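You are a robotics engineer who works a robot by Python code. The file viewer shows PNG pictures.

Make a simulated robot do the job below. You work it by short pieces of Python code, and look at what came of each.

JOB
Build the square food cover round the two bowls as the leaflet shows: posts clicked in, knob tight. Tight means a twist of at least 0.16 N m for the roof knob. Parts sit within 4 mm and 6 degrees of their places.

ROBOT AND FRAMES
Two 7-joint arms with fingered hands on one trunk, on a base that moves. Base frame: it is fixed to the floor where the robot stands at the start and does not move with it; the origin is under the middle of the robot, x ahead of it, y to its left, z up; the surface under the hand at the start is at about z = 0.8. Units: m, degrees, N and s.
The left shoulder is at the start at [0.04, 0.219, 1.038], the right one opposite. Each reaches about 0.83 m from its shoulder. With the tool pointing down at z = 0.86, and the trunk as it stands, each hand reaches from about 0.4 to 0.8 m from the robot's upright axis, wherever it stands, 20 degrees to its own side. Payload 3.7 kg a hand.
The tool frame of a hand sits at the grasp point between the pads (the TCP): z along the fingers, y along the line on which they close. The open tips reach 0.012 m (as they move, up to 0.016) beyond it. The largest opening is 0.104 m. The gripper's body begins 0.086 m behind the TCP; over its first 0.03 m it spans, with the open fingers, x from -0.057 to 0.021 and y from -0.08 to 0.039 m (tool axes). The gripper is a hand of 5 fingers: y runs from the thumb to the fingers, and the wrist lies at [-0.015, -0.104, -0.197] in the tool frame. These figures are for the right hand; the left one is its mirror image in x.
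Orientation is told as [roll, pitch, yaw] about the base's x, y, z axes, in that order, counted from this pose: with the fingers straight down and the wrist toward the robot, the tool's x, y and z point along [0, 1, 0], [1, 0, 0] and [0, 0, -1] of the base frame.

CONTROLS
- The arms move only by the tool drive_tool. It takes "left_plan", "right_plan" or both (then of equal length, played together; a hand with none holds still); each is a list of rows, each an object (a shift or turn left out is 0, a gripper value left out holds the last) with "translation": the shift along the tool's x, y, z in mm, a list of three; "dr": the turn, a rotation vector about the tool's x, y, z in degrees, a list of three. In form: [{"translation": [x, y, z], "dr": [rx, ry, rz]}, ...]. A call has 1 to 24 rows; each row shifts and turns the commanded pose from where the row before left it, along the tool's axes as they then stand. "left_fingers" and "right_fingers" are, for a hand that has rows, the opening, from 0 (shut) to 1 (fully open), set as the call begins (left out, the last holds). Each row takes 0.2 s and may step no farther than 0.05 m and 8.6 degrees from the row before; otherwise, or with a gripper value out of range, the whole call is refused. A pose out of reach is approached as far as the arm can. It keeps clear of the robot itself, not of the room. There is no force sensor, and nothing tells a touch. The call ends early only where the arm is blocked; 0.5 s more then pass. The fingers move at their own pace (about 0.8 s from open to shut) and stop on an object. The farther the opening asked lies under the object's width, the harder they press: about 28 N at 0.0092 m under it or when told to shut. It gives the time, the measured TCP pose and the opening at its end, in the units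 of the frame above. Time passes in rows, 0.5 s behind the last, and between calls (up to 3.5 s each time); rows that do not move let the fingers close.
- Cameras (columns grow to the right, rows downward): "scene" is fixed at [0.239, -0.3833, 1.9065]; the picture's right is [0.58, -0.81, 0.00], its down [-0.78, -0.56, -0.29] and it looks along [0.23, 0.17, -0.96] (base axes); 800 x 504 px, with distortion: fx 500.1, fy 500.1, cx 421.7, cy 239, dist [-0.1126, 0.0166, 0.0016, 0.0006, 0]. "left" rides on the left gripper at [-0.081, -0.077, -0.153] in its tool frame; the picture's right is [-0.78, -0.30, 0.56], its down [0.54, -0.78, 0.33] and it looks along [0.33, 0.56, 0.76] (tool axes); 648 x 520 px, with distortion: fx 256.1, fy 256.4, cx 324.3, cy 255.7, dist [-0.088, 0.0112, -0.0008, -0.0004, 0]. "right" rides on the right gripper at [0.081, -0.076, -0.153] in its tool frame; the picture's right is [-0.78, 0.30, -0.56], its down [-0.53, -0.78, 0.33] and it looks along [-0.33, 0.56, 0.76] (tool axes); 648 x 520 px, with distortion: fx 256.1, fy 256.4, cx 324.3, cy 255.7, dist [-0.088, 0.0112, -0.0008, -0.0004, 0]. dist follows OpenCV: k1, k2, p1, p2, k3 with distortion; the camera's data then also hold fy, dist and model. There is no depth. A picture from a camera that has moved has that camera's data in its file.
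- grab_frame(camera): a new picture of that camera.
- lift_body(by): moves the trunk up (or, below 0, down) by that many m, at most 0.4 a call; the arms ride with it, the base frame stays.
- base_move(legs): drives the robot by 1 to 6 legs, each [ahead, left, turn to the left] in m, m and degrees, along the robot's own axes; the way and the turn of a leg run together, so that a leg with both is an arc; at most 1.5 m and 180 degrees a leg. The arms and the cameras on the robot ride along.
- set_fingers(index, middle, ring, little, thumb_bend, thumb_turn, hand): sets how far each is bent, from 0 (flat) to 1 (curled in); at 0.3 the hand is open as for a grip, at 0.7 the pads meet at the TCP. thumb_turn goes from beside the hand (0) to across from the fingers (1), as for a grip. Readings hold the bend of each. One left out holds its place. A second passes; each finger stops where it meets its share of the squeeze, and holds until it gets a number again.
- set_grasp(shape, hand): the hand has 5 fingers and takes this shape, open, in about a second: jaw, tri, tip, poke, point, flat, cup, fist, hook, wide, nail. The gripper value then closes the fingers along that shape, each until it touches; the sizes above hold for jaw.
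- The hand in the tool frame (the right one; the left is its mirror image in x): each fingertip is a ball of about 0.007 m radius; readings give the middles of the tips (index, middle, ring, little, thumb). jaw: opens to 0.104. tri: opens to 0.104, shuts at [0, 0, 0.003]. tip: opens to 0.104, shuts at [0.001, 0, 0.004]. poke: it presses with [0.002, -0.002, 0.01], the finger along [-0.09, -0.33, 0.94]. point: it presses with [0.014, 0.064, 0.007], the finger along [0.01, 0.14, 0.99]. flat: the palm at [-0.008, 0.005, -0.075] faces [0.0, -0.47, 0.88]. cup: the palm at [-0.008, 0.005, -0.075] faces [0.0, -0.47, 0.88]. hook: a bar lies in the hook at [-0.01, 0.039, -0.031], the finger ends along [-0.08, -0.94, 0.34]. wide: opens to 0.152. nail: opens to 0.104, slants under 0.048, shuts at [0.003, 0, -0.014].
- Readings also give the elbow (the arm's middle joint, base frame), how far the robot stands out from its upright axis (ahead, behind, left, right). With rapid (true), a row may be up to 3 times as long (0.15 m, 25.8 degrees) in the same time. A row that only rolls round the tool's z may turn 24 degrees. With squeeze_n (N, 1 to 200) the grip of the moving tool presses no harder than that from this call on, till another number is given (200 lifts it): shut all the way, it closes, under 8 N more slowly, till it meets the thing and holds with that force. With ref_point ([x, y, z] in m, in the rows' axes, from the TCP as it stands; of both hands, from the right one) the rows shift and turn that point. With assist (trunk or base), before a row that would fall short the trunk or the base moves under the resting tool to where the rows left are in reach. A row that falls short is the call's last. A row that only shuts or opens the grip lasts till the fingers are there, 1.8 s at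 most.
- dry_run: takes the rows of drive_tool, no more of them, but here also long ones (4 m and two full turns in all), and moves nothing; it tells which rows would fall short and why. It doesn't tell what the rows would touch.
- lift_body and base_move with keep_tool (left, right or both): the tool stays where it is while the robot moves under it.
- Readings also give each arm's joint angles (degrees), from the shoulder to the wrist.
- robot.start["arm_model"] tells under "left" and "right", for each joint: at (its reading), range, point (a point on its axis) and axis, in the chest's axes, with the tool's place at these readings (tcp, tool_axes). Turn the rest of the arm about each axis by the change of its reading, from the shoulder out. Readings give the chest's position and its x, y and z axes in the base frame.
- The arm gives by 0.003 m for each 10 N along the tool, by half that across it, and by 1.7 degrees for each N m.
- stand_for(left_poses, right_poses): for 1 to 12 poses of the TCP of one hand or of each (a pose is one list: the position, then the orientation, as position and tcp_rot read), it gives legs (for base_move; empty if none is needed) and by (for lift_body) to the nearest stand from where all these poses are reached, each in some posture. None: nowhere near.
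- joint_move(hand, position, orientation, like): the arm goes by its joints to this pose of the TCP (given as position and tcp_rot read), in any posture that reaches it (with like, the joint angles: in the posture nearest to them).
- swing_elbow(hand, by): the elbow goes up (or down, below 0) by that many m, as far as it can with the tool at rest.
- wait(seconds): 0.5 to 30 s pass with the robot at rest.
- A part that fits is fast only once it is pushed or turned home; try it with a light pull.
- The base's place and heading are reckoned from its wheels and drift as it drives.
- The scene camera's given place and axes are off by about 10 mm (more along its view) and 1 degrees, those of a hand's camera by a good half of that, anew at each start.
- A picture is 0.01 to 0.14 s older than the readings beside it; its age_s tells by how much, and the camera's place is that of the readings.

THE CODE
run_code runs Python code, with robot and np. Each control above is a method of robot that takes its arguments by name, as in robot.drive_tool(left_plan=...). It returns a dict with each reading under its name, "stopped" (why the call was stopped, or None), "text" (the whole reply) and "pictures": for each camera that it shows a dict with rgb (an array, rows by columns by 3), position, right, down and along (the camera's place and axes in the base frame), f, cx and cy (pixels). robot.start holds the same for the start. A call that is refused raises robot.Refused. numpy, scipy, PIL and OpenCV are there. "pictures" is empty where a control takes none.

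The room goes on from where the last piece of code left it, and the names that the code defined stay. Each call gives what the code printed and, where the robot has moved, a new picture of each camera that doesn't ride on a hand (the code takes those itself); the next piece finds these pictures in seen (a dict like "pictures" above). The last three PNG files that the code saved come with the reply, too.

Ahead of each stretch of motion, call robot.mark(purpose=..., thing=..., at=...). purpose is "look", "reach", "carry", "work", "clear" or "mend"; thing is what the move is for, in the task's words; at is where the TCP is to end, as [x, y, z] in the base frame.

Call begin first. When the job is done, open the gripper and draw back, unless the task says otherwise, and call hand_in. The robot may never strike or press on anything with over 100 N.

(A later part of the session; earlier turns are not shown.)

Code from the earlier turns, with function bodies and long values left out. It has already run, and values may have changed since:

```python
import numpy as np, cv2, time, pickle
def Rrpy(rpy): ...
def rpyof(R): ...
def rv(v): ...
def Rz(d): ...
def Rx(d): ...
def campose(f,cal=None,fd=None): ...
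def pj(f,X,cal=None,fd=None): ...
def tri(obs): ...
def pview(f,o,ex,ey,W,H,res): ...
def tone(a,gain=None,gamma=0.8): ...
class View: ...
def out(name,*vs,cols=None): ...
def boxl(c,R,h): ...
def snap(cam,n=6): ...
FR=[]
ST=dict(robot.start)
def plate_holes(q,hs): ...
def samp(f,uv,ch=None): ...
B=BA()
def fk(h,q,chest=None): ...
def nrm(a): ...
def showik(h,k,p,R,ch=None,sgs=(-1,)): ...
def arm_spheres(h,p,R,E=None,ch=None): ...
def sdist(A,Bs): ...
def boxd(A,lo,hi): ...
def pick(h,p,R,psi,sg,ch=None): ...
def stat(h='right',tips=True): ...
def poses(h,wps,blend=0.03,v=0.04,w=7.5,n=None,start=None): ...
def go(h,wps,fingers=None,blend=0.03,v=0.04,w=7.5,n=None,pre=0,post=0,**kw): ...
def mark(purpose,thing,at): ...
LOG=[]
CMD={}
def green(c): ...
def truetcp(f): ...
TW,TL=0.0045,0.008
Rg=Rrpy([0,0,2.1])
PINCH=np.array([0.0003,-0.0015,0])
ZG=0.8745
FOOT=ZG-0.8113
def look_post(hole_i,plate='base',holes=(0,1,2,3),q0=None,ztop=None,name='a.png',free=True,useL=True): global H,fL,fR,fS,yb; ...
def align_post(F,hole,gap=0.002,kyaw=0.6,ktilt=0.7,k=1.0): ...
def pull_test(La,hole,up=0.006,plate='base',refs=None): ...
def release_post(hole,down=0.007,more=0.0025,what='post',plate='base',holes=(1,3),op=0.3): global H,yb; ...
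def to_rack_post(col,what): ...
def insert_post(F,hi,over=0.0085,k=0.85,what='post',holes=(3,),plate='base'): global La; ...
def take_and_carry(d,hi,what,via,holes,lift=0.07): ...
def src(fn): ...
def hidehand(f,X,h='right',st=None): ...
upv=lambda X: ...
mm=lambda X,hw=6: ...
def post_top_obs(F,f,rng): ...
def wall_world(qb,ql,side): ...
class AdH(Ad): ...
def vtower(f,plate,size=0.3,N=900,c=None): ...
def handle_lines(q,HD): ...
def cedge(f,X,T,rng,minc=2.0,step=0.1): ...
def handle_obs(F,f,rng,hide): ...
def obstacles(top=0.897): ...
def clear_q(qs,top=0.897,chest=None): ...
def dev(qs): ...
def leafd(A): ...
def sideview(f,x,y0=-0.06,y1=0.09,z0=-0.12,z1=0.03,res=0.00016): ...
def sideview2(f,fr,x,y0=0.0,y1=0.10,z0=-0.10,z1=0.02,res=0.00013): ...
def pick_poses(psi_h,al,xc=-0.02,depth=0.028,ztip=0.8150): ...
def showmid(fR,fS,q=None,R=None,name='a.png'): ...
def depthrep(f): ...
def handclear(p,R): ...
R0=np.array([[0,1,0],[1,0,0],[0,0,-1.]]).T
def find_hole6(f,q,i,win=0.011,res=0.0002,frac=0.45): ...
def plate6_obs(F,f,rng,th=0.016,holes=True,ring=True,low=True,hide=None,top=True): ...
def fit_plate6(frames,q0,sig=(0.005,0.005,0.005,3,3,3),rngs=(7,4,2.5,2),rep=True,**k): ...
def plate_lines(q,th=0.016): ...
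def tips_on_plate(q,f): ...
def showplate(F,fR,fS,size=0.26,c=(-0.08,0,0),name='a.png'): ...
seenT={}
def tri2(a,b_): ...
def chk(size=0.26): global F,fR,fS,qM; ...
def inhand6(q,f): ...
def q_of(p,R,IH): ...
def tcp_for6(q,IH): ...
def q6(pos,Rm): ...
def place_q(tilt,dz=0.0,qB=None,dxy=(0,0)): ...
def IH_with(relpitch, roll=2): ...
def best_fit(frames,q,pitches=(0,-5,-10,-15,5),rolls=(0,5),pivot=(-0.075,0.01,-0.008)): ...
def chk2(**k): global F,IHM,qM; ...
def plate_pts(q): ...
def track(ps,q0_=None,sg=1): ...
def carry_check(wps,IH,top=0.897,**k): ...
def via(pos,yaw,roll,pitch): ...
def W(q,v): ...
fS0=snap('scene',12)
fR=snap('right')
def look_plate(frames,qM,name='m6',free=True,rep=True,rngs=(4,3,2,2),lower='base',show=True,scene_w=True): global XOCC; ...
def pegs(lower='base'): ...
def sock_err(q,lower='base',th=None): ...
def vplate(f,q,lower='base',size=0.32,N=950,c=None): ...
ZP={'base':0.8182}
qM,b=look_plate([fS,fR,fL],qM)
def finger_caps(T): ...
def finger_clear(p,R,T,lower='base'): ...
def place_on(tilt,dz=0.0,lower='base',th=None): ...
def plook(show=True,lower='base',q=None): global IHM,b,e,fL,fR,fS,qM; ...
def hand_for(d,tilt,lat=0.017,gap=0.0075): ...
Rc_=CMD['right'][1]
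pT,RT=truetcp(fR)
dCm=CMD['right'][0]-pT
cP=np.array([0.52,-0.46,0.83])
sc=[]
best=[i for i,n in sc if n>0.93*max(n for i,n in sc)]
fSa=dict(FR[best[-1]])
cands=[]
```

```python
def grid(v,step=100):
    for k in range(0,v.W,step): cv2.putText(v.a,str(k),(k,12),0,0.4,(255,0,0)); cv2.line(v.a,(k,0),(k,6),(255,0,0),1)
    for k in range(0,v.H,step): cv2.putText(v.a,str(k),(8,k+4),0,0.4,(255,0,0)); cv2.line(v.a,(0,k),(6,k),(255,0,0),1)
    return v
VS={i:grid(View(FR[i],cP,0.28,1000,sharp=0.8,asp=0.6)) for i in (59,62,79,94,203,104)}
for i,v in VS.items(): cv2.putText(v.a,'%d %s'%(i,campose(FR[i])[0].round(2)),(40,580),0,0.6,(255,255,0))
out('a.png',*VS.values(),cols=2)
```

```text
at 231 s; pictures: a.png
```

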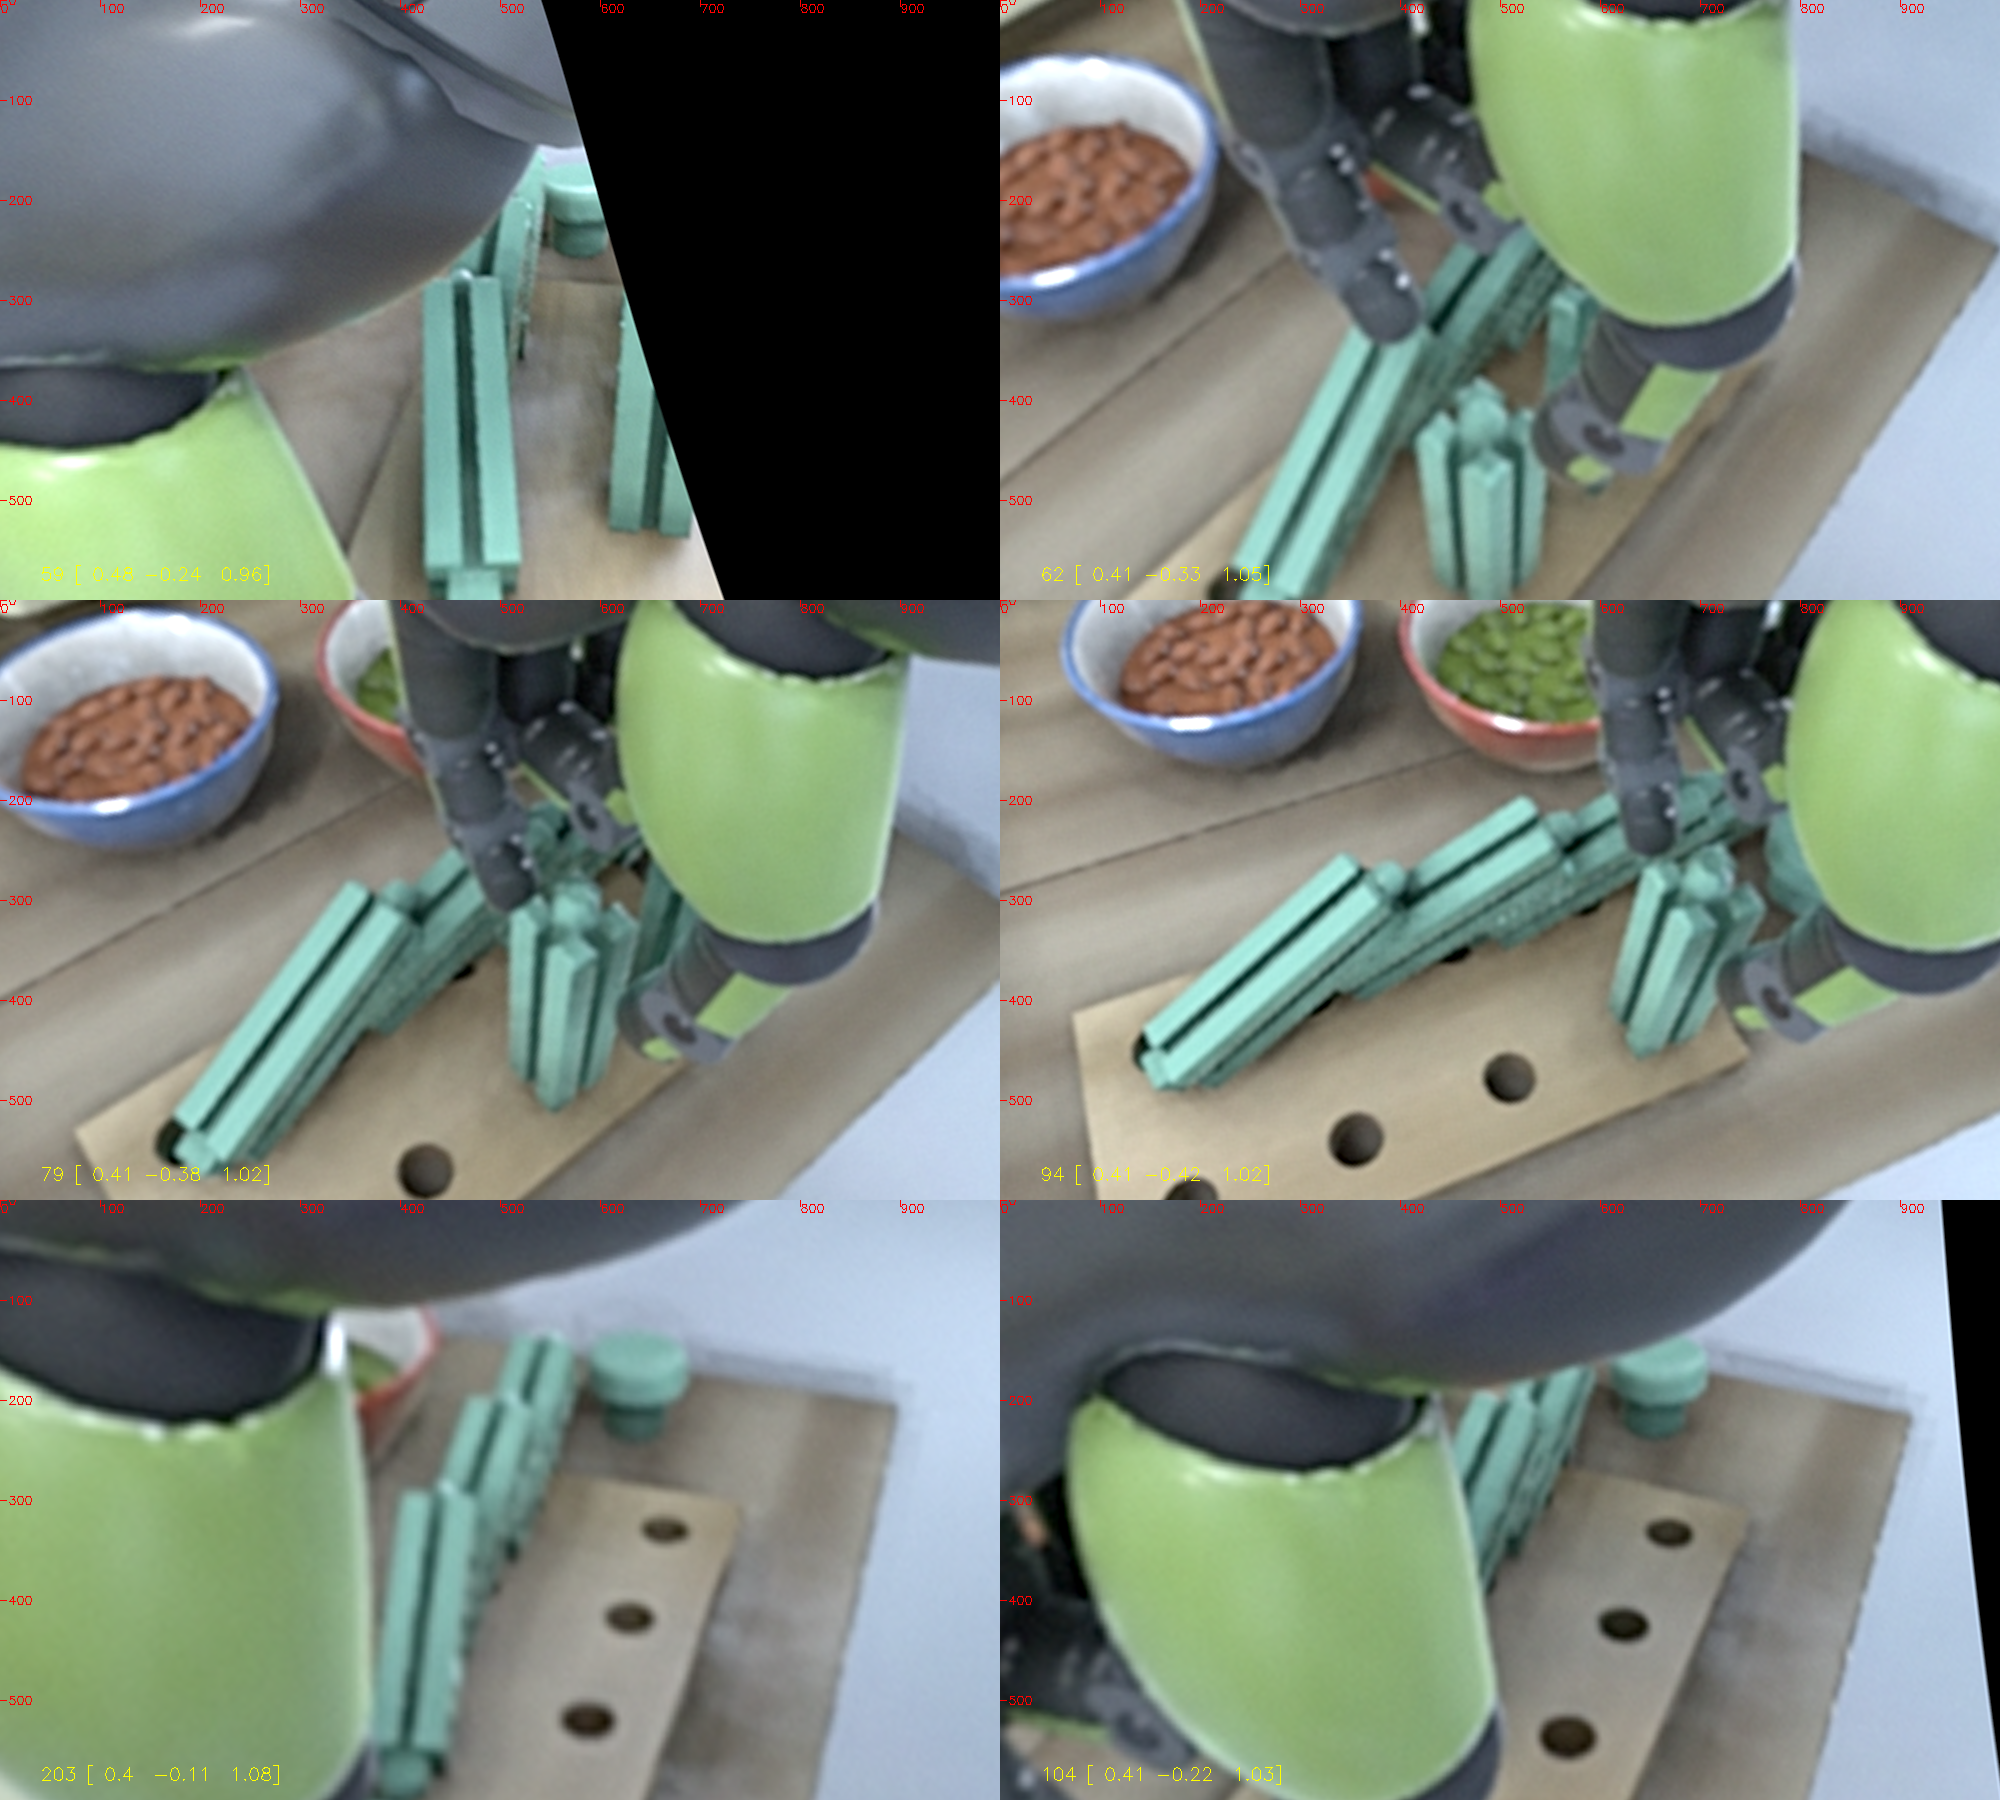

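```python
vSa=View(fSa,cP,0.3,950,up=(1,0,0),sharp=1.0); v269=View(FR[269],cP+[0,0.03,0],0.24,950,up=(-1,0,0)); v284=View(FR[284],cP,0.3,950,up=(1,0,0))
def T(*obs):
    X,res=tri([(v.f,v.uv(*uv)) for v,uv in obs]); print(X.round(4),res); return X
H1=T((vSa,(368,443)),(VS[94],(364,272)),(VS[203],(440,295)),(VS[59],(463,280)),(VS[79],(376,297)),(v269,(468,468)))
F1=T((vSa,(165,508)),(VS[94],(155,455)),(VS[203],(410,548)),(VS[59],(473,563)),(v269,(745,420)))
H2=T((vSa,(520,447)),(VS[94],(540,215)),(VS[203],(498,202)),(v269,(278,478)))
H3=T((vSa,(665,445)),(VS[203],(543,140)))
for r_ in LOG:
    if r_.get('right_shape')=='tip': seenT[round(r_['right_finger_gap'],2)]=(np.array(r_['right_fingertips'])*1000).round(0).astype(int).tolist()
for k in sorted(k for k in seenT if isinstance(k,float)): print(k,seenT[k])
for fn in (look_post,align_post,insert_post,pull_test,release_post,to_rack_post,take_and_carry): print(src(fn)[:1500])
```

```text
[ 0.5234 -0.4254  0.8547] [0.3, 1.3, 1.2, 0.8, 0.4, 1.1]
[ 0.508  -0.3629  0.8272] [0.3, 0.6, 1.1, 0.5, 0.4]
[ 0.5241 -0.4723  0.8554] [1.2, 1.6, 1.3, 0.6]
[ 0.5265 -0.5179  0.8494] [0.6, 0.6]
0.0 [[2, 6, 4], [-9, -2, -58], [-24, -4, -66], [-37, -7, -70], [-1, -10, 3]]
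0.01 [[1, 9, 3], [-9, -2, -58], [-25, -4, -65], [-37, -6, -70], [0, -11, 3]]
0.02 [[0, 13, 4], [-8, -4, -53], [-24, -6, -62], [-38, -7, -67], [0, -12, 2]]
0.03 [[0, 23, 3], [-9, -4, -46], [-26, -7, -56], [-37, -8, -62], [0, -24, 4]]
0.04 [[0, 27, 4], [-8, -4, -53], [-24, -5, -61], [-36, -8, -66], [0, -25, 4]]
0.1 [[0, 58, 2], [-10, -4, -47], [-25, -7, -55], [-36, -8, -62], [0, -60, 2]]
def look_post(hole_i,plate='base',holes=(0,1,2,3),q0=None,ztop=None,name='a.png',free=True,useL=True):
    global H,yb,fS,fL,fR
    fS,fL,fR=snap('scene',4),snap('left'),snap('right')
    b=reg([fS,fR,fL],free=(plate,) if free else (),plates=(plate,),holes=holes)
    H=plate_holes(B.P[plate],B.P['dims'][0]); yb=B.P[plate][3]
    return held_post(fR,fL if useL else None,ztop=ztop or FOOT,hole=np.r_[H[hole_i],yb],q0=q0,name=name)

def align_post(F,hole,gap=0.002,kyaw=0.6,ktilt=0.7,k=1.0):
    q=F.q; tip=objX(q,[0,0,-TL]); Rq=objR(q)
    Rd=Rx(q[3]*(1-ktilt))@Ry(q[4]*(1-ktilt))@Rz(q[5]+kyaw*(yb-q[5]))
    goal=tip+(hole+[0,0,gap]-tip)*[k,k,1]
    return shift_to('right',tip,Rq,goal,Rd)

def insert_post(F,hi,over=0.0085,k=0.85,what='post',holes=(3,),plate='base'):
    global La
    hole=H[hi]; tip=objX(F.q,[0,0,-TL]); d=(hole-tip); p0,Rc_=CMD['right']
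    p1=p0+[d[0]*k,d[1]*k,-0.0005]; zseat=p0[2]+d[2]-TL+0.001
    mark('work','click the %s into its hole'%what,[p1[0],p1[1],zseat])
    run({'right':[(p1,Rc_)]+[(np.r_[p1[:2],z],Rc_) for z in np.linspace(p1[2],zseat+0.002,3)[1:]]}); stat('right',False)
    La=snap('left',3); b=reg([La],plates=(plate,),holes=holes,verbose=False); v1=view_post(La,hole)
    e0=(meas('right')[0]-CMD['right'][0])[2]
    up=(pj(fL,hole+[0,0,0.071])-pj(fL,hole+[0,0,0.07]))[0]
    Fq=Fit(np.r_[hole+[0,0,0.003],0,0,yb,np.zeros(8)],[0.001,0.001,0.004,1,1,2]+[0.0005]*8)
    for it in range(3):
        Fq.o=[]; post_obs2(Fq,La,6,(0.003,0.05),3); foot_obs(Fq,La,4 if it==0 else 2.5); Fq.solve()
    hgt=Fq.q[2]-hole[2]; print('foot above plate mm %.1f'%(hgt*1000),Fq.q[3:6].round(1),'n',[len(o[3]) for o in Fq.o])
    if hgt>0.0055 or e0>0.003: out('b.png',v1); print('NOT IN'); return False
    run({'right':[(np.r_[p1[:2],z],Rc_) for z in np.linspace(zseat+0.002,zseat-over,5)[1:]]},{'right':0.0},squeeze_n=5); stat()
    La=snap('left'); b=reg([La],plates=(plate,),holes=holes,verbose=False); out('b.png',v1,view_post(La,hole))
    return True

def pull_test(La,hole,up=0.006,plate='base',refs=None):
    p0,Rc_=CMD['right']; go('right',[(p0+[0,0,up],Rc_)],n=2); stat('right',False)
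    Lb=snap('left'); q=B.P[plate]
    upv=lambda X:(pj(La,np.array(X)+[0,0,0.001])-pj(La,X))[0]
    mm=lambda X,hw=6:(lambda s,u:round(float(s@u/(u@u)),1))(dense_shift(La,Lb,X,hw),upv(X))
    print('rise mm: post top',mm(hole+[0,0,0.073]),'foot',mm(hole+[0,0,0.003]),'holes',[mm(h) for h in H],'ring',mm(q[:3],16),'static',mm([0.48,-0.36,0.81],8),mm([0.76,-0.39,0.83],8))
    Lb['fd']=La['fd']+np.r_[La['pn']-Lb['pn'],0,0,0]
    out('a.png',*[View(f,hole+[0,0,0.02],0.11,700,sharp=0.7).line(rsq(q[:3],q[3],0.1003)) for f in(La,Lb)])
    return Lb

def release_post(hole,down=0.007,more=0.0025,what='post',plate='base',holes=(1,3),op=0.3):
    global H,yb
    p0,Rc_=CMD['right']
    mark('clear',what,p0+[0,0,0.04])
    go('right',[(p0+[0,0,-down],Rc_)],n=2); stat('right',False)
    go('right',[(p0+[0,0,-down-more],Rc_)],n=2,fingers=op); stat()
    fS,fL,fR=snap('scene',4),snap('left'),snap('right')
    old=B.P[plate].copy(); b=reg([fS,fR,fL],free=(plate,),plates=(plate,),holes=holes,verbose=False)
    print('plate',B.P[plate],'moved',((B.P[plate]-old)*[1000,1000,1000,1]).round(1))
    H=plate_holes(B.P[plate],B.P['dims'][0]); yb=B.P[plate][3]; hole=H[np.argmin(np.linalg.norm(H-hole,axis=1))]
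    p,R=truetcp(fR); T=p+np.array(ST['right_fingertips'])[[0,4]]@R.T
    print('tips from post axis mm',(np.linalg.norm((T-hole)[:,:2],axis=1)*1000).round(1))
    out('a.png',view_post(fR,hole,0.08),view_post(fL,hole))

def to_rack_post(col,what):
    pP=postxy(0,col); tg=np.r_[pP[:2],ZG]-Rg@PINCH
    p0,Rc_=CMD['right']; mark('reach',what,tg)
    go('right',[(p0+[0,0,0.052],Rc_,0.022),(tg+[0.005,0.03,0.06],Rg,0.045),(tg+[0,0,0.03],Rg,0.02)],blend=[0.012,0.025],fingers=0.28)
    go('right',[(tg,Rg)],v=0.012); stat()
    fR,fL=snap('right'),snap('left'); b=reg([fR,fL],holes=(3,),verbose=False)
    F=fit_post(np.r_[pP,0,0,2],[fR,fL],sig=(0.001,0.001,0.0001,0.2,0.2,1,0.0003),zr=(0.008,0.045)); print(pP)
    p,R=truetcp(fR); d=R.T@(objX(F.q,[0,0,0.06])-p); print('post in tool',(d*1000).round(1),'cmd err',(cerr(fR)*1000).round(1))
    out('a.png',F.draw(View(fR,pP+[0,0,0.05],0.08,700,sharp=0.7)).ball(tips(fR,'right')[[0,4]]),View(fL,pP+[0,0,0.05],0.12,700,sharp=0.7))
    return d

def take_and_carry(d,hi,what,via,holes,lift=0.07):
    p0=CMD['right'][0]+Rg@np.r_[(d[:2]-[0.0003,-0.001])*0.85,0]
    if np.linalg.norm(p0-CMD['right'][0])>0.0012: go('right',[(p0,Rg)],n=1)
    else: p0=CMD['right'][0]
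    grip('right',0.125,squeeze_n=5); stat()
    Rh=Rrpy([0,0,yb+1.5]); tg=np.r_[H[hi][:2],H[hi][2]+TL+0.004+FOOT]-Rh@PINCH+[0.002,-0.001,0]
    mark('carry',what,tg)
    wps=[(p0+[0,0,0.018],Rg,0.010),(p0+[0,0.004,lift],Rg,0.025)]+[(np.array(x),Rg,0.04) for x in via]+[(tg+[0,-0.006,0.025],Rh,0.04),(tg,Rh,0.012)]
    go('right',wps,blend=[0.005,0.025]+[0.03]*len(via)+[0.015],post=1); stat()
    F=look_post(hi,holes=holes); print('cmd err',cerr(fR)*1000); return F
at 231 s; pictures: none, as the robot has not moved
```

```python
L_=[(f['id'],f['st']['right_finger_gap'],np.round(f['st']['right_position'],2).tolist(),round(float(np.linalg.norm(campose(f)[0]-f['st']['right_position'])),2)) for f in FR if f['cam']=='left' and f['st'].get('right_shape')=='tip']
print([x for x in L_ if x[3]<0.36])
def sideview3(f,x=0.0,y0=-0.06,y1=0.07,z0=-0.11,z1=0.03,res=0.00015):
    p=np.array(f['st']['right_position']); R=Rrpy(f['st']['right_tcp_rot'])
    W_=int((y1-y0)/res); Hh=int((z1-z0)/res); g=dict(f); g['img']=f['img']+0.7*(f['img']-cv2.GaussianBlur(f['img'],(0,0),1.2))
    im=np.ascontiguousarray(tone(pview(g,p+R@[x,y0,z0],R[:,1],R[:,2],W_,Hh,res),gamma=0.6))
    for z in np.arange(z0,z1,0.01): cv2.line(im,(0,int((z-z0)/res)),(W_,int((z-z0)/res)),(255,0,0) if abs(z)<1e-6 else (255,255,0),1); cv2.putText(im,'%d'%round(z*1000),(2,int((z-z0)/res)-2),0,0.45,(255,0,0))
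    for y in np.arange(y0,y1,0.01): cv2.line(im,(int((y-y0)/res),0),(int((y-y0)/res),Hh),(255,0,0) if abs(y)<1e-6 else (255,255,0),1); cv2.putText(im,'%d'%round(y*1000),(int((y-y0)/res)+2,14),0,0.45,(255,0,0))
    print(f['id'],(R.T@(campose(f)[0]-p)).round(3),f['st']['right_fingertips'][0],f['st']['right_fingertips'][4]); return im
a=min([x for x in L_ if x[1]<0.02],key=lambda x:x[3])[0]; b_=min([x for x in L_ if 0.028<x[1]<0.04],key=lambda x:x[3])[0]
out('a.png',sideview3(FR[a]),sideview3(FR[b_]))
```

```text
[(19, 0.0055, [0.48, -0.1, 0.9], 0.29), (21, 0.0056, [0.48, -0.1, 0.89], 0.29), (23, 0.0044, [0.48, -0.1, 0.88], 0.3), (25, 0.0037, [0.48, -0.1, 0.88], 0.3), (27, 0.0026, [0.48, -0.1, 0.88], 0.3), (37, 0.0119, [0.49, -0.16, 0.88], 0.35), (38, 0.0119, [0.49, -0.16, 0.88], 0.35), (41, 0.0105, [0.48, -0.09, 0.88], 0.29), (44, 0.0105, [0.48, -0.11, 0.87], 0.31), (46, 0.0115, [0.49, -0.11, 0.88], 0.31), (47, 0.0095, [0.48, -0.11, 0.87], 0.31), (48, 0.0089, [0.48, -0.11, 0.88], 0.31), (49, 0.0089, [0.48, -0.11, 0.87], 0.31), (50, 0.0163, [0.48, -0.11, 0.87], 0.31), (51, 0.034, [0.48, -0.11, 0.87], 0.31), (53, 0.034, [0.48, -0.11, 0.87], 0.31), (55, 0.0312, [0.48, -0.11, 0.88], 0.3)]
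19 [ 0.259 -0.092 -0.093] [0.0016, 0.0071, 0.004] [-0.0015, -0.0092, 0.0014]
55 [ 0.246 -0.141 -0.108] [-0.0004, 0.0225, 0.0036] [-0.0001, -0.024, 0.0034]
at 231 s; pictures: a.png
```

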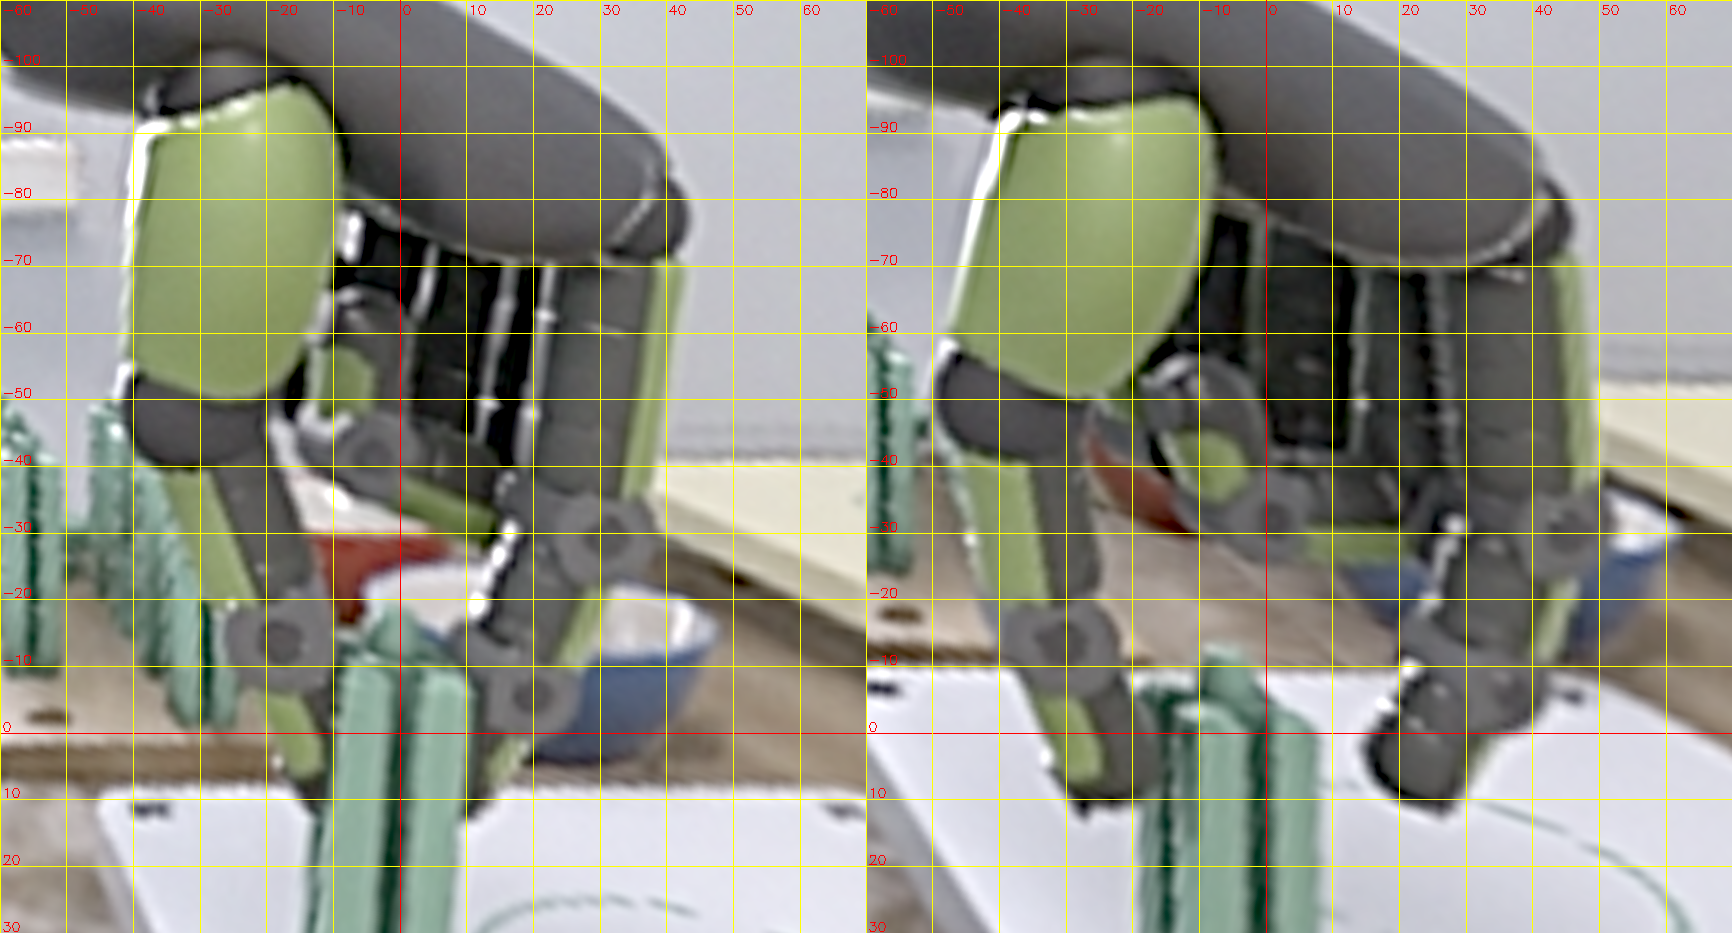

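```python
print(PINCH,FOOT,TL,ZG,rpyof(Rg))
def post_pose(Hh,Ff):
    """from the ends of the top groove: foot centre and axes (x: lead face, y: sideways, z: axis)"""
    a=nrm(Hh-Ff); s=nrm(np.cross([0,0,1],a)); n=np.cross(a,s)
    return (Hh+Ff)/2-a*0.035-n*0.009,np.array([n,s,a]).T
TP=[post_pose(H1,F1),post_pose(H2,H2+0.07*nrm([-0.003,0.064,-0.028])),post_pose(H3,H3+0.07*nrm([-0.004,0.066,-0.021]))]
def pick_pose(tp,rho,s=0.059):
    o,Rp_=tp; yaw=np.degrees(np.arctan2(Rp_[1,1],Rp_[0,1])); R=Rz(yaw)@Rx(rho)@R0
    return o+Rp_[:,2]*s-R@[0,0,0.003],R
ob=obstacles(0.905)
for i,tp in enumerate(TP):
    print('post',i+1,tp[0].round(4),'elev %.1f'%np.degrees(np.arcsin(tp[1][2,2])))
    for rho in (25,15,5,-5,-15):
        p,R=pick_pose(tp,rho); A=arm_spheres('right',p,R)
        showik('right',' rho %d sill %.3f wall %.3f wrist %s'%(rho,boxd(A,*ob['sill']),boxd(A,*ob['wall']),A[0,:3].round(2)),p,R,sgs=(1,-1))
for ro in (0,-20,-35,-50): showik('right','edge roll %d'%ro,[0.56,-0.31,0.96],Rz(4.5)@Rx(ro)@R0,sgs=(1,-1))
for h in plate_holes(B.P['mid'],0.087): showik('right','hole',h+[0,0,0.07],Rrpy([0,0,5]),sgs=(1,-1))
```

```text
[ 0.0003 -0.0015  0.    ] 0.06320000000000003 0.008 0.8745 [0.  0.  2.1]
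post 1 [ 0.5088 -0.3663  0.8189] elev 23.1
 rho 25 sill -0.018 wall 0.009 wrist [ 0.44 -0.54  1.02]: [+1] psi 0..170 best m34 psi110 q[78, 76, -103, 69, -35, 46, 138]  [-1] psi 0..170 best m52 psi80 q[27, 69, -29, 69, 112, -60, -28]  
 rho 15 sill 0.015 wall 0.040 wrist [ 0.44 -0.51  1.03]: [+1] psi 0..180 best m25 psi110 q[89, 79, -114, 80, -50, 36, 147]  [-1] psi 0..180 best m61 psi80 q[20, 71, -23, 80, 99, -54, -21]  
 rho 5 sill 0.047 wall 0.073 wrist [ 0.43 -0.48  1.04]: [+1] psi 0..180 best m22 psi20 q[18, 32, 25, 88, -132, 90, 150]  [-1] psi 0..180 best m56 psi70 q[11, 65, -8, 88, 78, -58, -14]  
 rho -5 sill 0.079 wall 0.107 wrist [ 0.42 -0.44  1.04]: [+1] psi 0..170 best m23 psi20 q[15, 30, 24, 96, -141, 88, 149]  [-1] psi 0..170 best m48 psi60 q[7, 57, 1, 96, 60, -64, -11]  
 rho -15 sill 0.109 wall 0.140 wrist [ 0.41 -0.41  1.04]: [+1] psi 0..170 best m18 psi30 q[10, 34, 17, 103, -145, 80, 154]  [-1] psi 0..170 best m41 psi50 q[6, 49, 6, 103, 43, -70, -13]  
post 2 [ 0.5213 -0.4118  0.8191] elev 23.6
 rho 25 sill -0.029 wall -0.021 wrist [ 0.42 -0.57  1.02]: [+1] psi 0..170 best m29 psi110 q[73, 79, -99, 66, -36, 42, 143]  [-1] psi 0..170 best m54 psi80 q[21, 70, -23, 66, 110, -56, -23]  
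 rho 15 sill -0.004 wall 0.011 wrist [ 0.42 -0.54  1.03]: [+1] psi 0..180 best m21 psi10 q[25, 32, 34, 76, -135, 92, 151]  [-1] psi 0..180 best m63 psi80 q[16, 71, -17, 76, 96, -52, -14]  
 rho 5 sill 0.025 wall 0.045 wrist [ 0.42 -0.5   1.04]: [+1] psi 0..180 best m21 psi10 q[22, 29, 33, 85, -143, 91, 150]  [-1] psi 0..180 best m59 psi80 q[12, 72, -15, 85, 81, -50, -5]  
 rho -5 sill 0.054 wall 0.080 wrist [ 0.42 -0.47  1.04]: [+1] psi 0..180 best m20 psi140 q[-46, 118, 1, 92, -96, 8, -151]  [-1] psi 0..180 best m52 psi70 q[7, 65, -4, 92, 60, -57, 1]  
 rho -15 sill 0.070 wall 0.103 wrist [ 0.42 -0.43  1.04]: [+1] psi 10..170 best m19 psi140 q[-47, 120, 2, 98, -142, 18, -109]  [-1] psi 0..170 best m46 psi60 q[6, 57, 1, 98, 43, -65, 0]  
post 3 [ 0.5226 -0.4541  0.8196] elev 17.6
 rho 25 sill -0.042 wall -0.062 wrist [ 0.43 -0.61  1.01]: [+1] psi 0..130 best m38 psi110 q[68, 73, -93, 50, -31, 53, 134]  [-1] psi 0..120 best m48 psi70 q[30, 64, -21, 50, 107, -66, -33]  
 rho 15 sill -0.040 wall -0.035 wrist [ 0.43 -0.58  1.03]: [+1] psi 0..170 best m30 psi110 q[76, 78, -101, 63, -43, 41, 142]  [-1] psi 0..170 best m60 psi80 q[26, 71, -26, 63, 104, -55, -27]  
 rho 5 sill -0.014 wall -0.001 wrist [ 0.42 -0.55  1.04]: [+1] psi 0..180 best m25 psi20 q[22, 38, 28, 73, -134, 84, 147]  [-1] psi 0..180 best m67 psi90 q[28, 77, -37, 73, 97, -44, -18]  
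 rho -5 sill 0.010 wall 0.034 wrist [ 0.42 -0.51  1.04]: [+1] psi 0..180 best m22 psi20 q[19, 35, 27, 82, -142, 82, 147]  [-1] psi 0..180 best m62 psi80 q[13, 72, -15, 82, 73, -49, -8]  
 rho -15 sill 0.028 wall 0.059 wrist [ 0.42 -0.48  1.03]: [+1] psi 0..180 best m18 psi30 q[13, 38, 21, 89, -146, 75, 153]  [-1] psi 0..180 best m55 psi70 q[7, 65, -4, 89, 52, -55, -4]  
edge roll 0: [+1] psi 0..150 best m28 psi100 q[113, 71, -119, 106, -107, 50, -142]  [-1] psi 0..150 best m38 psi70 q[49, 66, -39, 106, 61, -73, 27]  
edge roll -20: [+1] psi 50..140 best m31 psi90 q[87, 66, -89, 113, -130, 74, -139]  [-1] psi 0..140 best m31 psi80 q[68, 65, -66, 113, 46, -80, 35]  
edge roll -35: [+1] psi 0..140 best m25 psi100 q[100, 59, -108, 115, -139, 81, -132]  [-1] psi 0..140 best m29 psi100 q[100, 59, -108, 115, 41, -81, 48]  
edge roll -50: [+1] psi 0..130 best m19 psi0 q[25, 0, 0, 115, 145, 90, 142]  [-1] psi 0..130 best m25 psi110 q[105, 49, -122, 115, 34, -90, 53]  
hole: [+1] psi 30..140 best m45 psi100 q[99, 35, -102, 91, -114, 62, -120]  [-1] psi 0..140 best m47 psi90 q[91, 36, -90, 91, 61, -68, 56]  
hole: [+1] psi 40..140 best m25 psi110 q[112, 50, -122, 85, -95, 44, -146]  [-1] psi 0..140 best m57 psi90 q[91, 54, -90, 85, 73, -58, 31]  
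hole: [+1] psi 50..130 best m11 psi70 q[65, 47, -60, 133, -131, 97, -113]  [-1] psi 50..130 best m11 psi70 q[65, 47, -60, 133, 49, -97, 67]  
hole: [+1] psi 30..150 best m19 psi60 q[26, 63, -10, 125, -122, 87, -149]  [-1] psi 20..150 best m19 psi50 q[24, 54, -3, 125, 54, -94, 26]
at 231 s; pictures: none, as the robot has not moved
```

```python
pN,RN=CMD['right']
p1_,R1_=pick_pose(TP[0],15)
for up,back,dx in ((0.09,0.045,0),(0.11,0.05,0.01),(0.075,0.04,0)):
    pA=pN+[dx,-back,up]; qA=track([(pA,RN)])[0]
    for h in (0.06,0.10,0.14):
        pB=p1_-R1_[:,2]*0.02+[0,0.01*h/0.06,h-0.02]
        for psi in (70,90):
            qB_=pick('right',pB,R1_,psi,-1)[3]; qs=[qA+(qB_-qA)*t for t in np.linspace(0,1,31)]
            c=clear_q(qs,0.905); print(up,h,psi,dev(qs),{k:v for k,v in c.items() if v[0]<0.06},qB_.round(0))
print(qA.round(0))
print(np.array([fk('right',q)[0] for q in qs[::3]]).round(3))
```

```text
0.09 0.06 70 (0.272, 0.904) {'tower': (0.048, 0), 'sill': (0.022, 16), 'wall': (-0.008, 19), 'bowl': (0.049, 29), 'posts': (0.025, 29)} [ 20.  69. -11.  84.  93. -65. -14.]
0.09 0.06 90 (0.255, 0.904) {'tower': (0.048, 0), 'sill': (0.018, 16), 'wall': (0.002, 20), 'bowl': (0.05, 29), 'posts': (0.025, 29)} [ 46.  81. -52.  84. 109. -52. -17.]
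0.09 0.1 70 (0.28, 0.944) {'tower': (0.048, 0), 'sill': (0.025, 24), 'wall': (-0.006, 19)} [ 25.  72. -13.  87.  94. -68. -10.]
0.09 0.1 90 (0.263, 0.944) {'tower': (0.048, 0), 'sill': (0.03, 24), 'wall': (0.01, 20)} [ 66.  83. -69.  87. 110. -54. -14.]
0.09 0.14 70 (0.283, 0.983) {'tower': (0.048, 0), 'sill': (0.036, 25), 'wall': (-0.004, 19)} [ 33.  75. -18.  88.  96. -71.  -7.]
0.09 0.14 90 (0.273, 0.984) {'tower': (0.048, 0), 'sill': (0.043, 25), 'wall': (0.019, 20)} [ 97.  84. -97.  88. 112. -57. -10.]
0.11 0.06 70 (0.267, 0.904) {'sill': (0.026, 24), 'wall': (-0.012, 19), 'bowl': (0.05, 29), 'posts': (0.026, 29)} [ 20.  69. -11.  84.  93. -65. -14.]
0.11 0.06 90 (0.25, 0.904) {'sill': (0.027, 16), 'wall': (0.001, 20), 'bowl': (0.051, 30), 'posts': (0.026, 29)} [ 46.  81. -52.  84. 109. -52. -17.]
0.11 0.1 70 (0.277, 0.944) {'sill': (0.029, 25), 'wall': (-0.009, 19)} [ 25.  72. -13.  87.  94. -68. -10.]
0.11 0.1 90 (0.259, 0.944) {'sill': (0.033, 25), 'wall': (0.01, 20)} [ 66.  83. -69.  87. 110. -54. -14.]
0.11 0.14 70 (0.289, 0.984) {'sill': (0.038, 25), 'wall': (-0.007, 19)} [ 33.  75. -18.  88.  96. -71.  -7.]
0.11 0.14 90 (0.275, 0.984) {'sill': (0.049, 25), 'wall': (0.02, 20)} [ 97.  84. -97.  88. 112. -57. -10.]
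0.075 0.06 70 (0.275, 0.904) {'tower': (0.035, 0), 'sill': (0.016, 15), 'wall': (-0.008, 19), 'bowl': (0.049, 29), 'posts': (0.025, 29)} [ 20.  69. -11.  84.  93. -65. -14.]
0.075 0.06 90 (0.257, 0.904) {'tower': (0.035, 0), 'sill': (0.014, 15), 'wall': (0.004, 20), 'bowl': (0.049, 29), 'posts': (0.025, 29)} [ 46.  81. -52.  84. 109. -52. -17.]
0.075 0.1 70 (0.28, 0.943) {'tower': (0.035, 0), 'sill': (0.024, 24), 'wall': (-0.006, 19), 'posts': (0.053, 0)} [ 25.  72. -13.  87.  94. -68. -10.]
0.075 0.1 90 (0.265, 0.944) {'tower': (0.035, 0), 'sill': (0.03, 24), 'wall': (0.012, 20), 'posts': (0.053, 0)} [ 66.  83. -69.  87. 110. -54. -14.]
0.075 0.14 70 (0.274, 0.983) {'tower': (0.035, 0), 'sill': (0.033, 24), 'wall': (-0.003, 19), 'posts': (0.053, 0)} [ 33.  75. -18.  88.  96. -71.  -7.]
0.075 0.14 90 (0.268, 0.984) {'tower': (0.035, 0), 'sill': (0.043, 25), 'wall': (0.022, 20), 'posts': (0.053, 0)} [ 97.  84. -97.  88. 112. -57. -10.]
[  49.   74.  -46.   79.  -58.   73. -106.]
[[ 0.542 -0.325  0.994]
 [ 0.587 -0.313  1.066]
 [ 0.624 -0.33   1.133]
 [ 0.654 -0.372  1.18 ]
 [ 0.675 -0.428  1.198]
 [ 0.683 -0.481  1.182]
 [ 0.678 -0.518  1.14 ]
 [ 0.658 -0.527  1.084]
 [ 0.624 -0.507  1.03 ]
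 [ 0.578 -0.461  0.993]
 [ 0.523 -0.401  0.984]]
at 231 s; pictures: none, as the robot has not moved
```

```python
res=[]
for yawb in (25,40,55):
  for pit in (10,25):
    for pA in ([0.56,-0.335,0.99],[0.59,-0.34,1.0]):
        pA=np.array(pA); RA=Rz(-yawb)@rv(RN[:,0]*np.array([1,1,0])/np.linalg.norm(RN[:2,0])*-np.radians(pit-10))@RN
        ps=poses('right',[(pN+[0.002,-0.03,0.01],RN),(pA,RA)]); qsA=track(ps); qA=qsA[-1]
        for pitB in (-15,-30,-45):
            for pB in ([0.54,-0.38,0.95],[0.56,-0.36,0.97]):
                RB=Rrpy([5,pitB,14])
                for psi in (60,75,90):
                    try: qB_=pick('right',pB,RB,psi,-1)[3]
                    except IndexError: continue
                    qs=[qA+(qB_-qA)*t for t in np.linspace(0,1,21)]; c=clear_q(qs,0.905); dv=dev(qs)
                    res.append((dv[0],min(v[0] for v in c.values()),yawb,pit,pA.tolist(),pitB,pB,psi,dv[1],qA.round(0).tolist(),qB_.round(0).tolist(),min(c,key=lambda k:c[k][0])))
res.sort(key=lambda r:r[0]-3*min(r[1],0.05)+0.0008*(r[2]-r[5]))
for r_ in res[:10]: print(r_)
```

```text
(0.119, 0.044, 25, 10, [0.59, -0.34, 1.0], -30, [0.54, -0.38, 0.95], 90, 0.95, [52.0, 79.0, -52.0, 89.0, -68.0, 51.0, -78.0], [-33.0, 79.0, 23.0, 105.0, 102.0, -17.0, -21.0], 'tower')
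(0.123, 0.045, 25, 10, [0.59, -0.34, 1.0], -30, [0.56, -0.36, 0.97], 90, 0.97, [52.0, 79.0, -52.0, 89.0, -68.0, 51.0, -78.0], [-14.0, 83.0, 6.0, 106.0, 90.0, -17.0, -5.0], 'tower')
(0.154, 0.05, 25, 10, [0.59, -0.34, 1.0], -15, [0.54, -0.38, 0.95], 90, 0.95, [52.0, 79.0, -52.0, 89.0, -68.0, 51.0, -78.0], [7.0, 85.0, -12.0, 102.0, 92.0, -34.0, -4.0], 'tower')
(0.086, 0.035, 40, 10, [0.59, -0.34, 1.0], -30, [0.54, -0.38, 0.95], 90, 0.95, [55.0, 84.0, -60.0, 102.0, -87.0, 40.0, -47.0], [-33.0, 79.0, 23.0, 105.0, 102.0, -17.0, -21.0], 'tower')
(0.093, 0.037, 40, 10, [0.59, -0.34, 1.0], -30, [0.56, -0.36, 0.97], 90, 0.97, [55.0, 84.0, -60.0, 102.0, -87.0, 40.0, -47.0], [-14.0, 83.0, 6.0, 106.0, 90.0, -17.0, -5.0], 'tower')
(0.152, 0.048, 25, 25, [0.59, -0.34, 1.0], -15, [0.54, -0.38, 0.95], 90, 0.95, [75.0, 77.0, -71.0, 92.0, -83.0, 61.0, -67.0], [7.0, 85.0, -12.0, 102.0, 92.0, -34.0, -4.0], 'tower')
(0.125, 0.042, 40, 10, [0.59, -0.34, 1.0], -15, [0.54, -0.38, 0.95], 90, 0.95, [55.0, 84.0, -60.0, 102.0, -87.0, 40.0, -47.0], [7.0, 85.0, -12.0, 102.0, 92.0, -34.0, -4.0], 'tower')
(0.162, 0.051, 25, 10, [0.59, -0.34, 1.0], -15, [0.56, -0.36, 0.97], 90, 0.97, [52.0, 79.0, -52.0, 89.0, -68.0, 51.0, -78.0], [59.0, 85.0, -63.0, 102.0, 89.0, -35.0, 3.0], 'tower')
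(0.129, 0.043, 25, 25, [0.59, -0.34, 1.0], -30, [0.56, -0.36, 0.97], 90, 0.97, [75.0, 77.0, -71.0, 92.0, -83.0, 61.0, -67.0], [-14.0, 83.0, 6.0, 106.0, 90.0, -17.0, -5.0], 'tower')
(0.125, 0.041, 25, 25, [0.59, -0.34, 1.0], -30, [0.54, -0.38, 0.95], 90, 0.95, [75.0, 77.0, -71.0, 92.0, -83.0, 61.0, -67.0], [-33.0, 79.0, 23.0, 105.0, 102.0, -17.0, -21.0], 'tower')
at 231 s; pictures: none, as the robot has not moved
```

```python
def post_sph(tps): return np.array([np.r_[o+Rp_[:,2]*s,0.0127] for o,Rp_ in tps for s in np.linspace(0,0.07,8)])
pA=np.array([0.59,-0.34,1.0]); RA=Rz(-25)@RN
wps=[(pN+[0.001,-0.016,0.001],RN,0.009),(pN+[0.005,-0.034,0.03],RN,0.02),(pA,RA,0.03)]
ps=poses('right',wps,blend=0.012)
for p,R in ps:
    C=finger_caps(ST['right_fingertips']); A=np.c_[p+C[:,:3]@R.T,C[:,3]]; Al=np.c_[(A[:,:3]-B.P['mid'][:3])@Rz(B.P['mid'][3]),A[:,3]]
    print(p.round(3),'plate %.4f'%boxd(Al,[-.1003,-.1003,-.016],[.1003,.1003,0]),'posts %.3f %.3f'%(sdist(A,post_sph(TP)),sdist(arm_spheres('right',p,R),post_sph(TP))))
mark('clear','middle plate',pA)
r=go('right',wps,blend=0.012); stat('right')
fR=snap('right'); fS=snap('scene'); fL=snap('left')
qM,b=look_plate([fS,fL],qM); e=sock_err(qM)
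out('a.png',vplate(fL,qM),View(fR,cP,0.3,950,up=(1,0,0),sharp=0.7))
```

```text
[ 0.542 -0.291  0.919] plate 0.0048 posts 0.028 0.037
[ 0.543 -0.299  0.921] plate 0.0080 posts 0.026 0.034
[ 0.545 -0.309  0.933] plate 0.0145 posts 0.032 0.039
[ 0.548 -0.318  0.948] plate 0.0241 posts 0.043 0.048
[ 0.559 -0.325  0.963] plate 0.0354 posts 0.055 0.060
[ 0.571 -0.331  0.978] plate 0.0466 posts 0.068 0.072
[ 0.583 -0.337  0.992] plate 0.0589 posts 0.081 0.085
[ 0.59 -0.34  1.  ] plate 0.0647 posts 0.089 0.092
right t=233.5 [ 0.5896 -0.3402  1.0001] [66.4, 61.3, -50.2] err mm [-0.4 -0.2  0.1] deg [-0.1   0.12 -0.  ] gap 0.0285 elb [0.1573, -0.4875, 1.1222] q [49, 79, -48, 90, -69, 52, -77] chest [0.0512, 0.0373, 1.1603]
   bend [0.36, 0.42, 0.44, 0.44, 0.92, 0.64] tips [[6.1, 51.8, 3.1], [-10.8, 43.0, 4.7], [-26.6, 41.1, -0.5], [-43.0, 42.6, -12.2], [22.8, 14.4, -8.7]]
plate [ 0.5633 -0.1892  0.9054] [-0.14  0.12 94.47] sd [0.17 0.13 0.33] base [ 0.5634 -0.1889  0.8182  4.5066]
  left fd [-0.7 -0.   0. ] [ 0.01  0.06 -0.03] obs 130
socket-peg mm {'FL': [-0.2, -0.3, 0.8], 'FR': [0.1, -0.9, 1.2], 'NL': [-0.3, -0.2, 1.2], 'NR': [-0.6, 0.1, 1.6]}
at 233 s; pictures: scene, a.png
```

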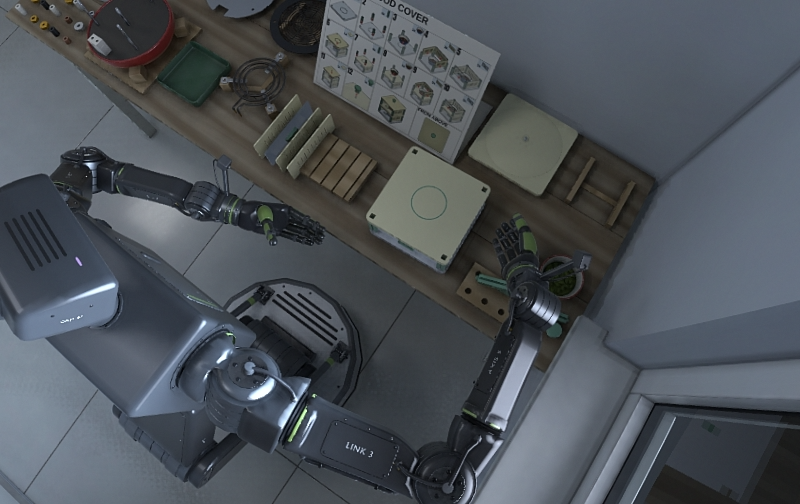

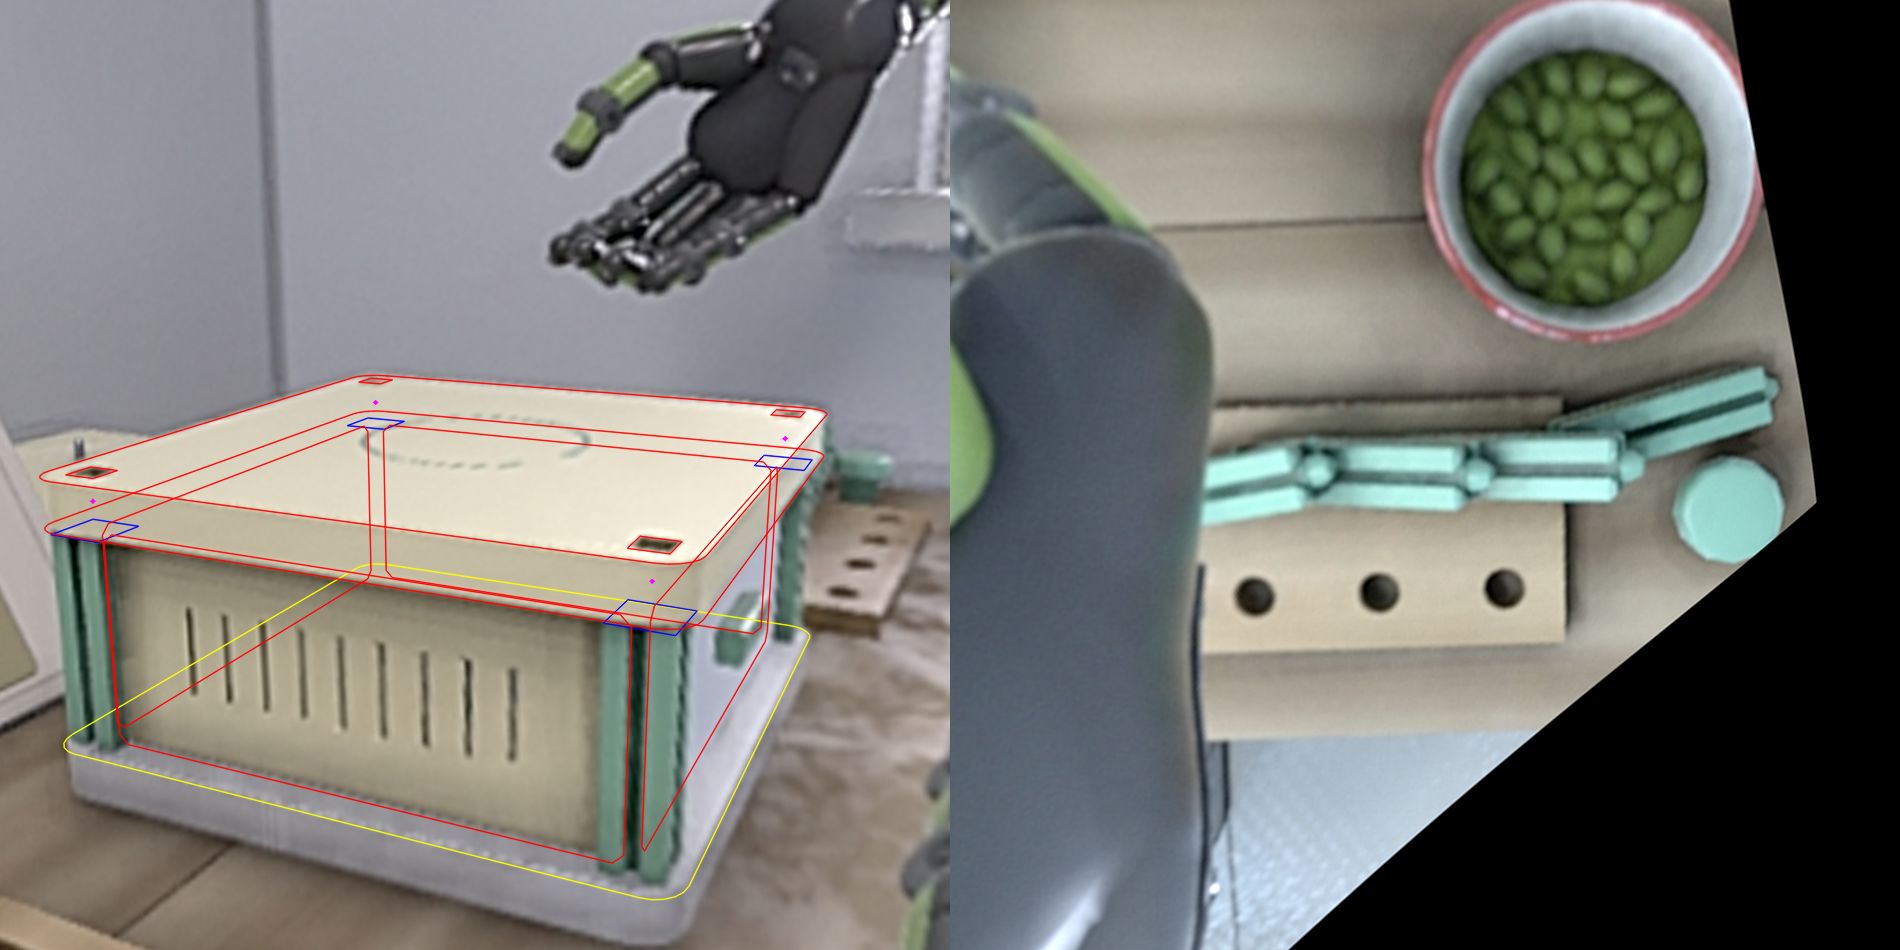

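```python
fT=snap('right',12); vT=View(fT,cP,0.3,950,up=(1,0,0))
H2=T((vSa,(520,447)),(VS[94],(540,215)),(VS[203],(498,202)),(v269,(278,478)),(vT,(510,478)))
H3=T((vSa,(665,445)),(VS[203],(543,140)),(vT,(667,469)))
H4=T((vSa,(815,417)),(vT,(813,400)))
M4=T((vSa,(740,433)),(vT,(735,421)))
KN=T((vSa,(788,525)),(vT,(778,510)),(VS[203],(638,152)),(VS[104],(660,158)))
def post_model(tp):
    o,Rp_=tp; return boxl(o+Rp_[:,2]*0.035,Rp_,[0.009,0.009,0.035])+boxl(o-Rp_[:,2]*0.004,Rp_,[0.0045,0.0045,0.004])
TP=[post_pose(H1,F1),post_pose(H2,H2+0.07*nrm([-0.003,0.064,-0.028])),post_pose(H3,H3+0.07*nrm([-0.004,0.066,-0.021])),post_pose(H4,H4+0.07*nrm([-0.017,0.066,0.010]))]
vs=[View(f,cP+[0,-0.02,0],0.26,1000,up=(1,0,0) if f['id'] in(fT['id'],fSa['id']) else (0,0,1),sharp=0.8,asp=0.55) for f in (fT,fSa,FR[94],FR[79])]
for v in vs:
    for tp,c in zip(TP,((255,0,0),(255,255,0),(255,0,255),(0,0,255))): v.lines(post_model(tp),c)
out('a.png',*vs,cols=2)
```

```text
[ 0.5237 -0.4715  0.8562] [1.1, 1.7, 1.7, 0.7, 1.5]
[ 0.5257 -0.5169  0.8504] [1.0, 1.0, 1.0]
[ 0.5435 -0.5699  0.8192] [1.0, 1.0]
[ 0.5369 -0.5446  0.8223] [1.3, 1.3]
[ 0.5072 -0.5589  0.8265] [1.5, 1.9, 0.9, 0.5]
at 233 s; pictures: a.png
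```

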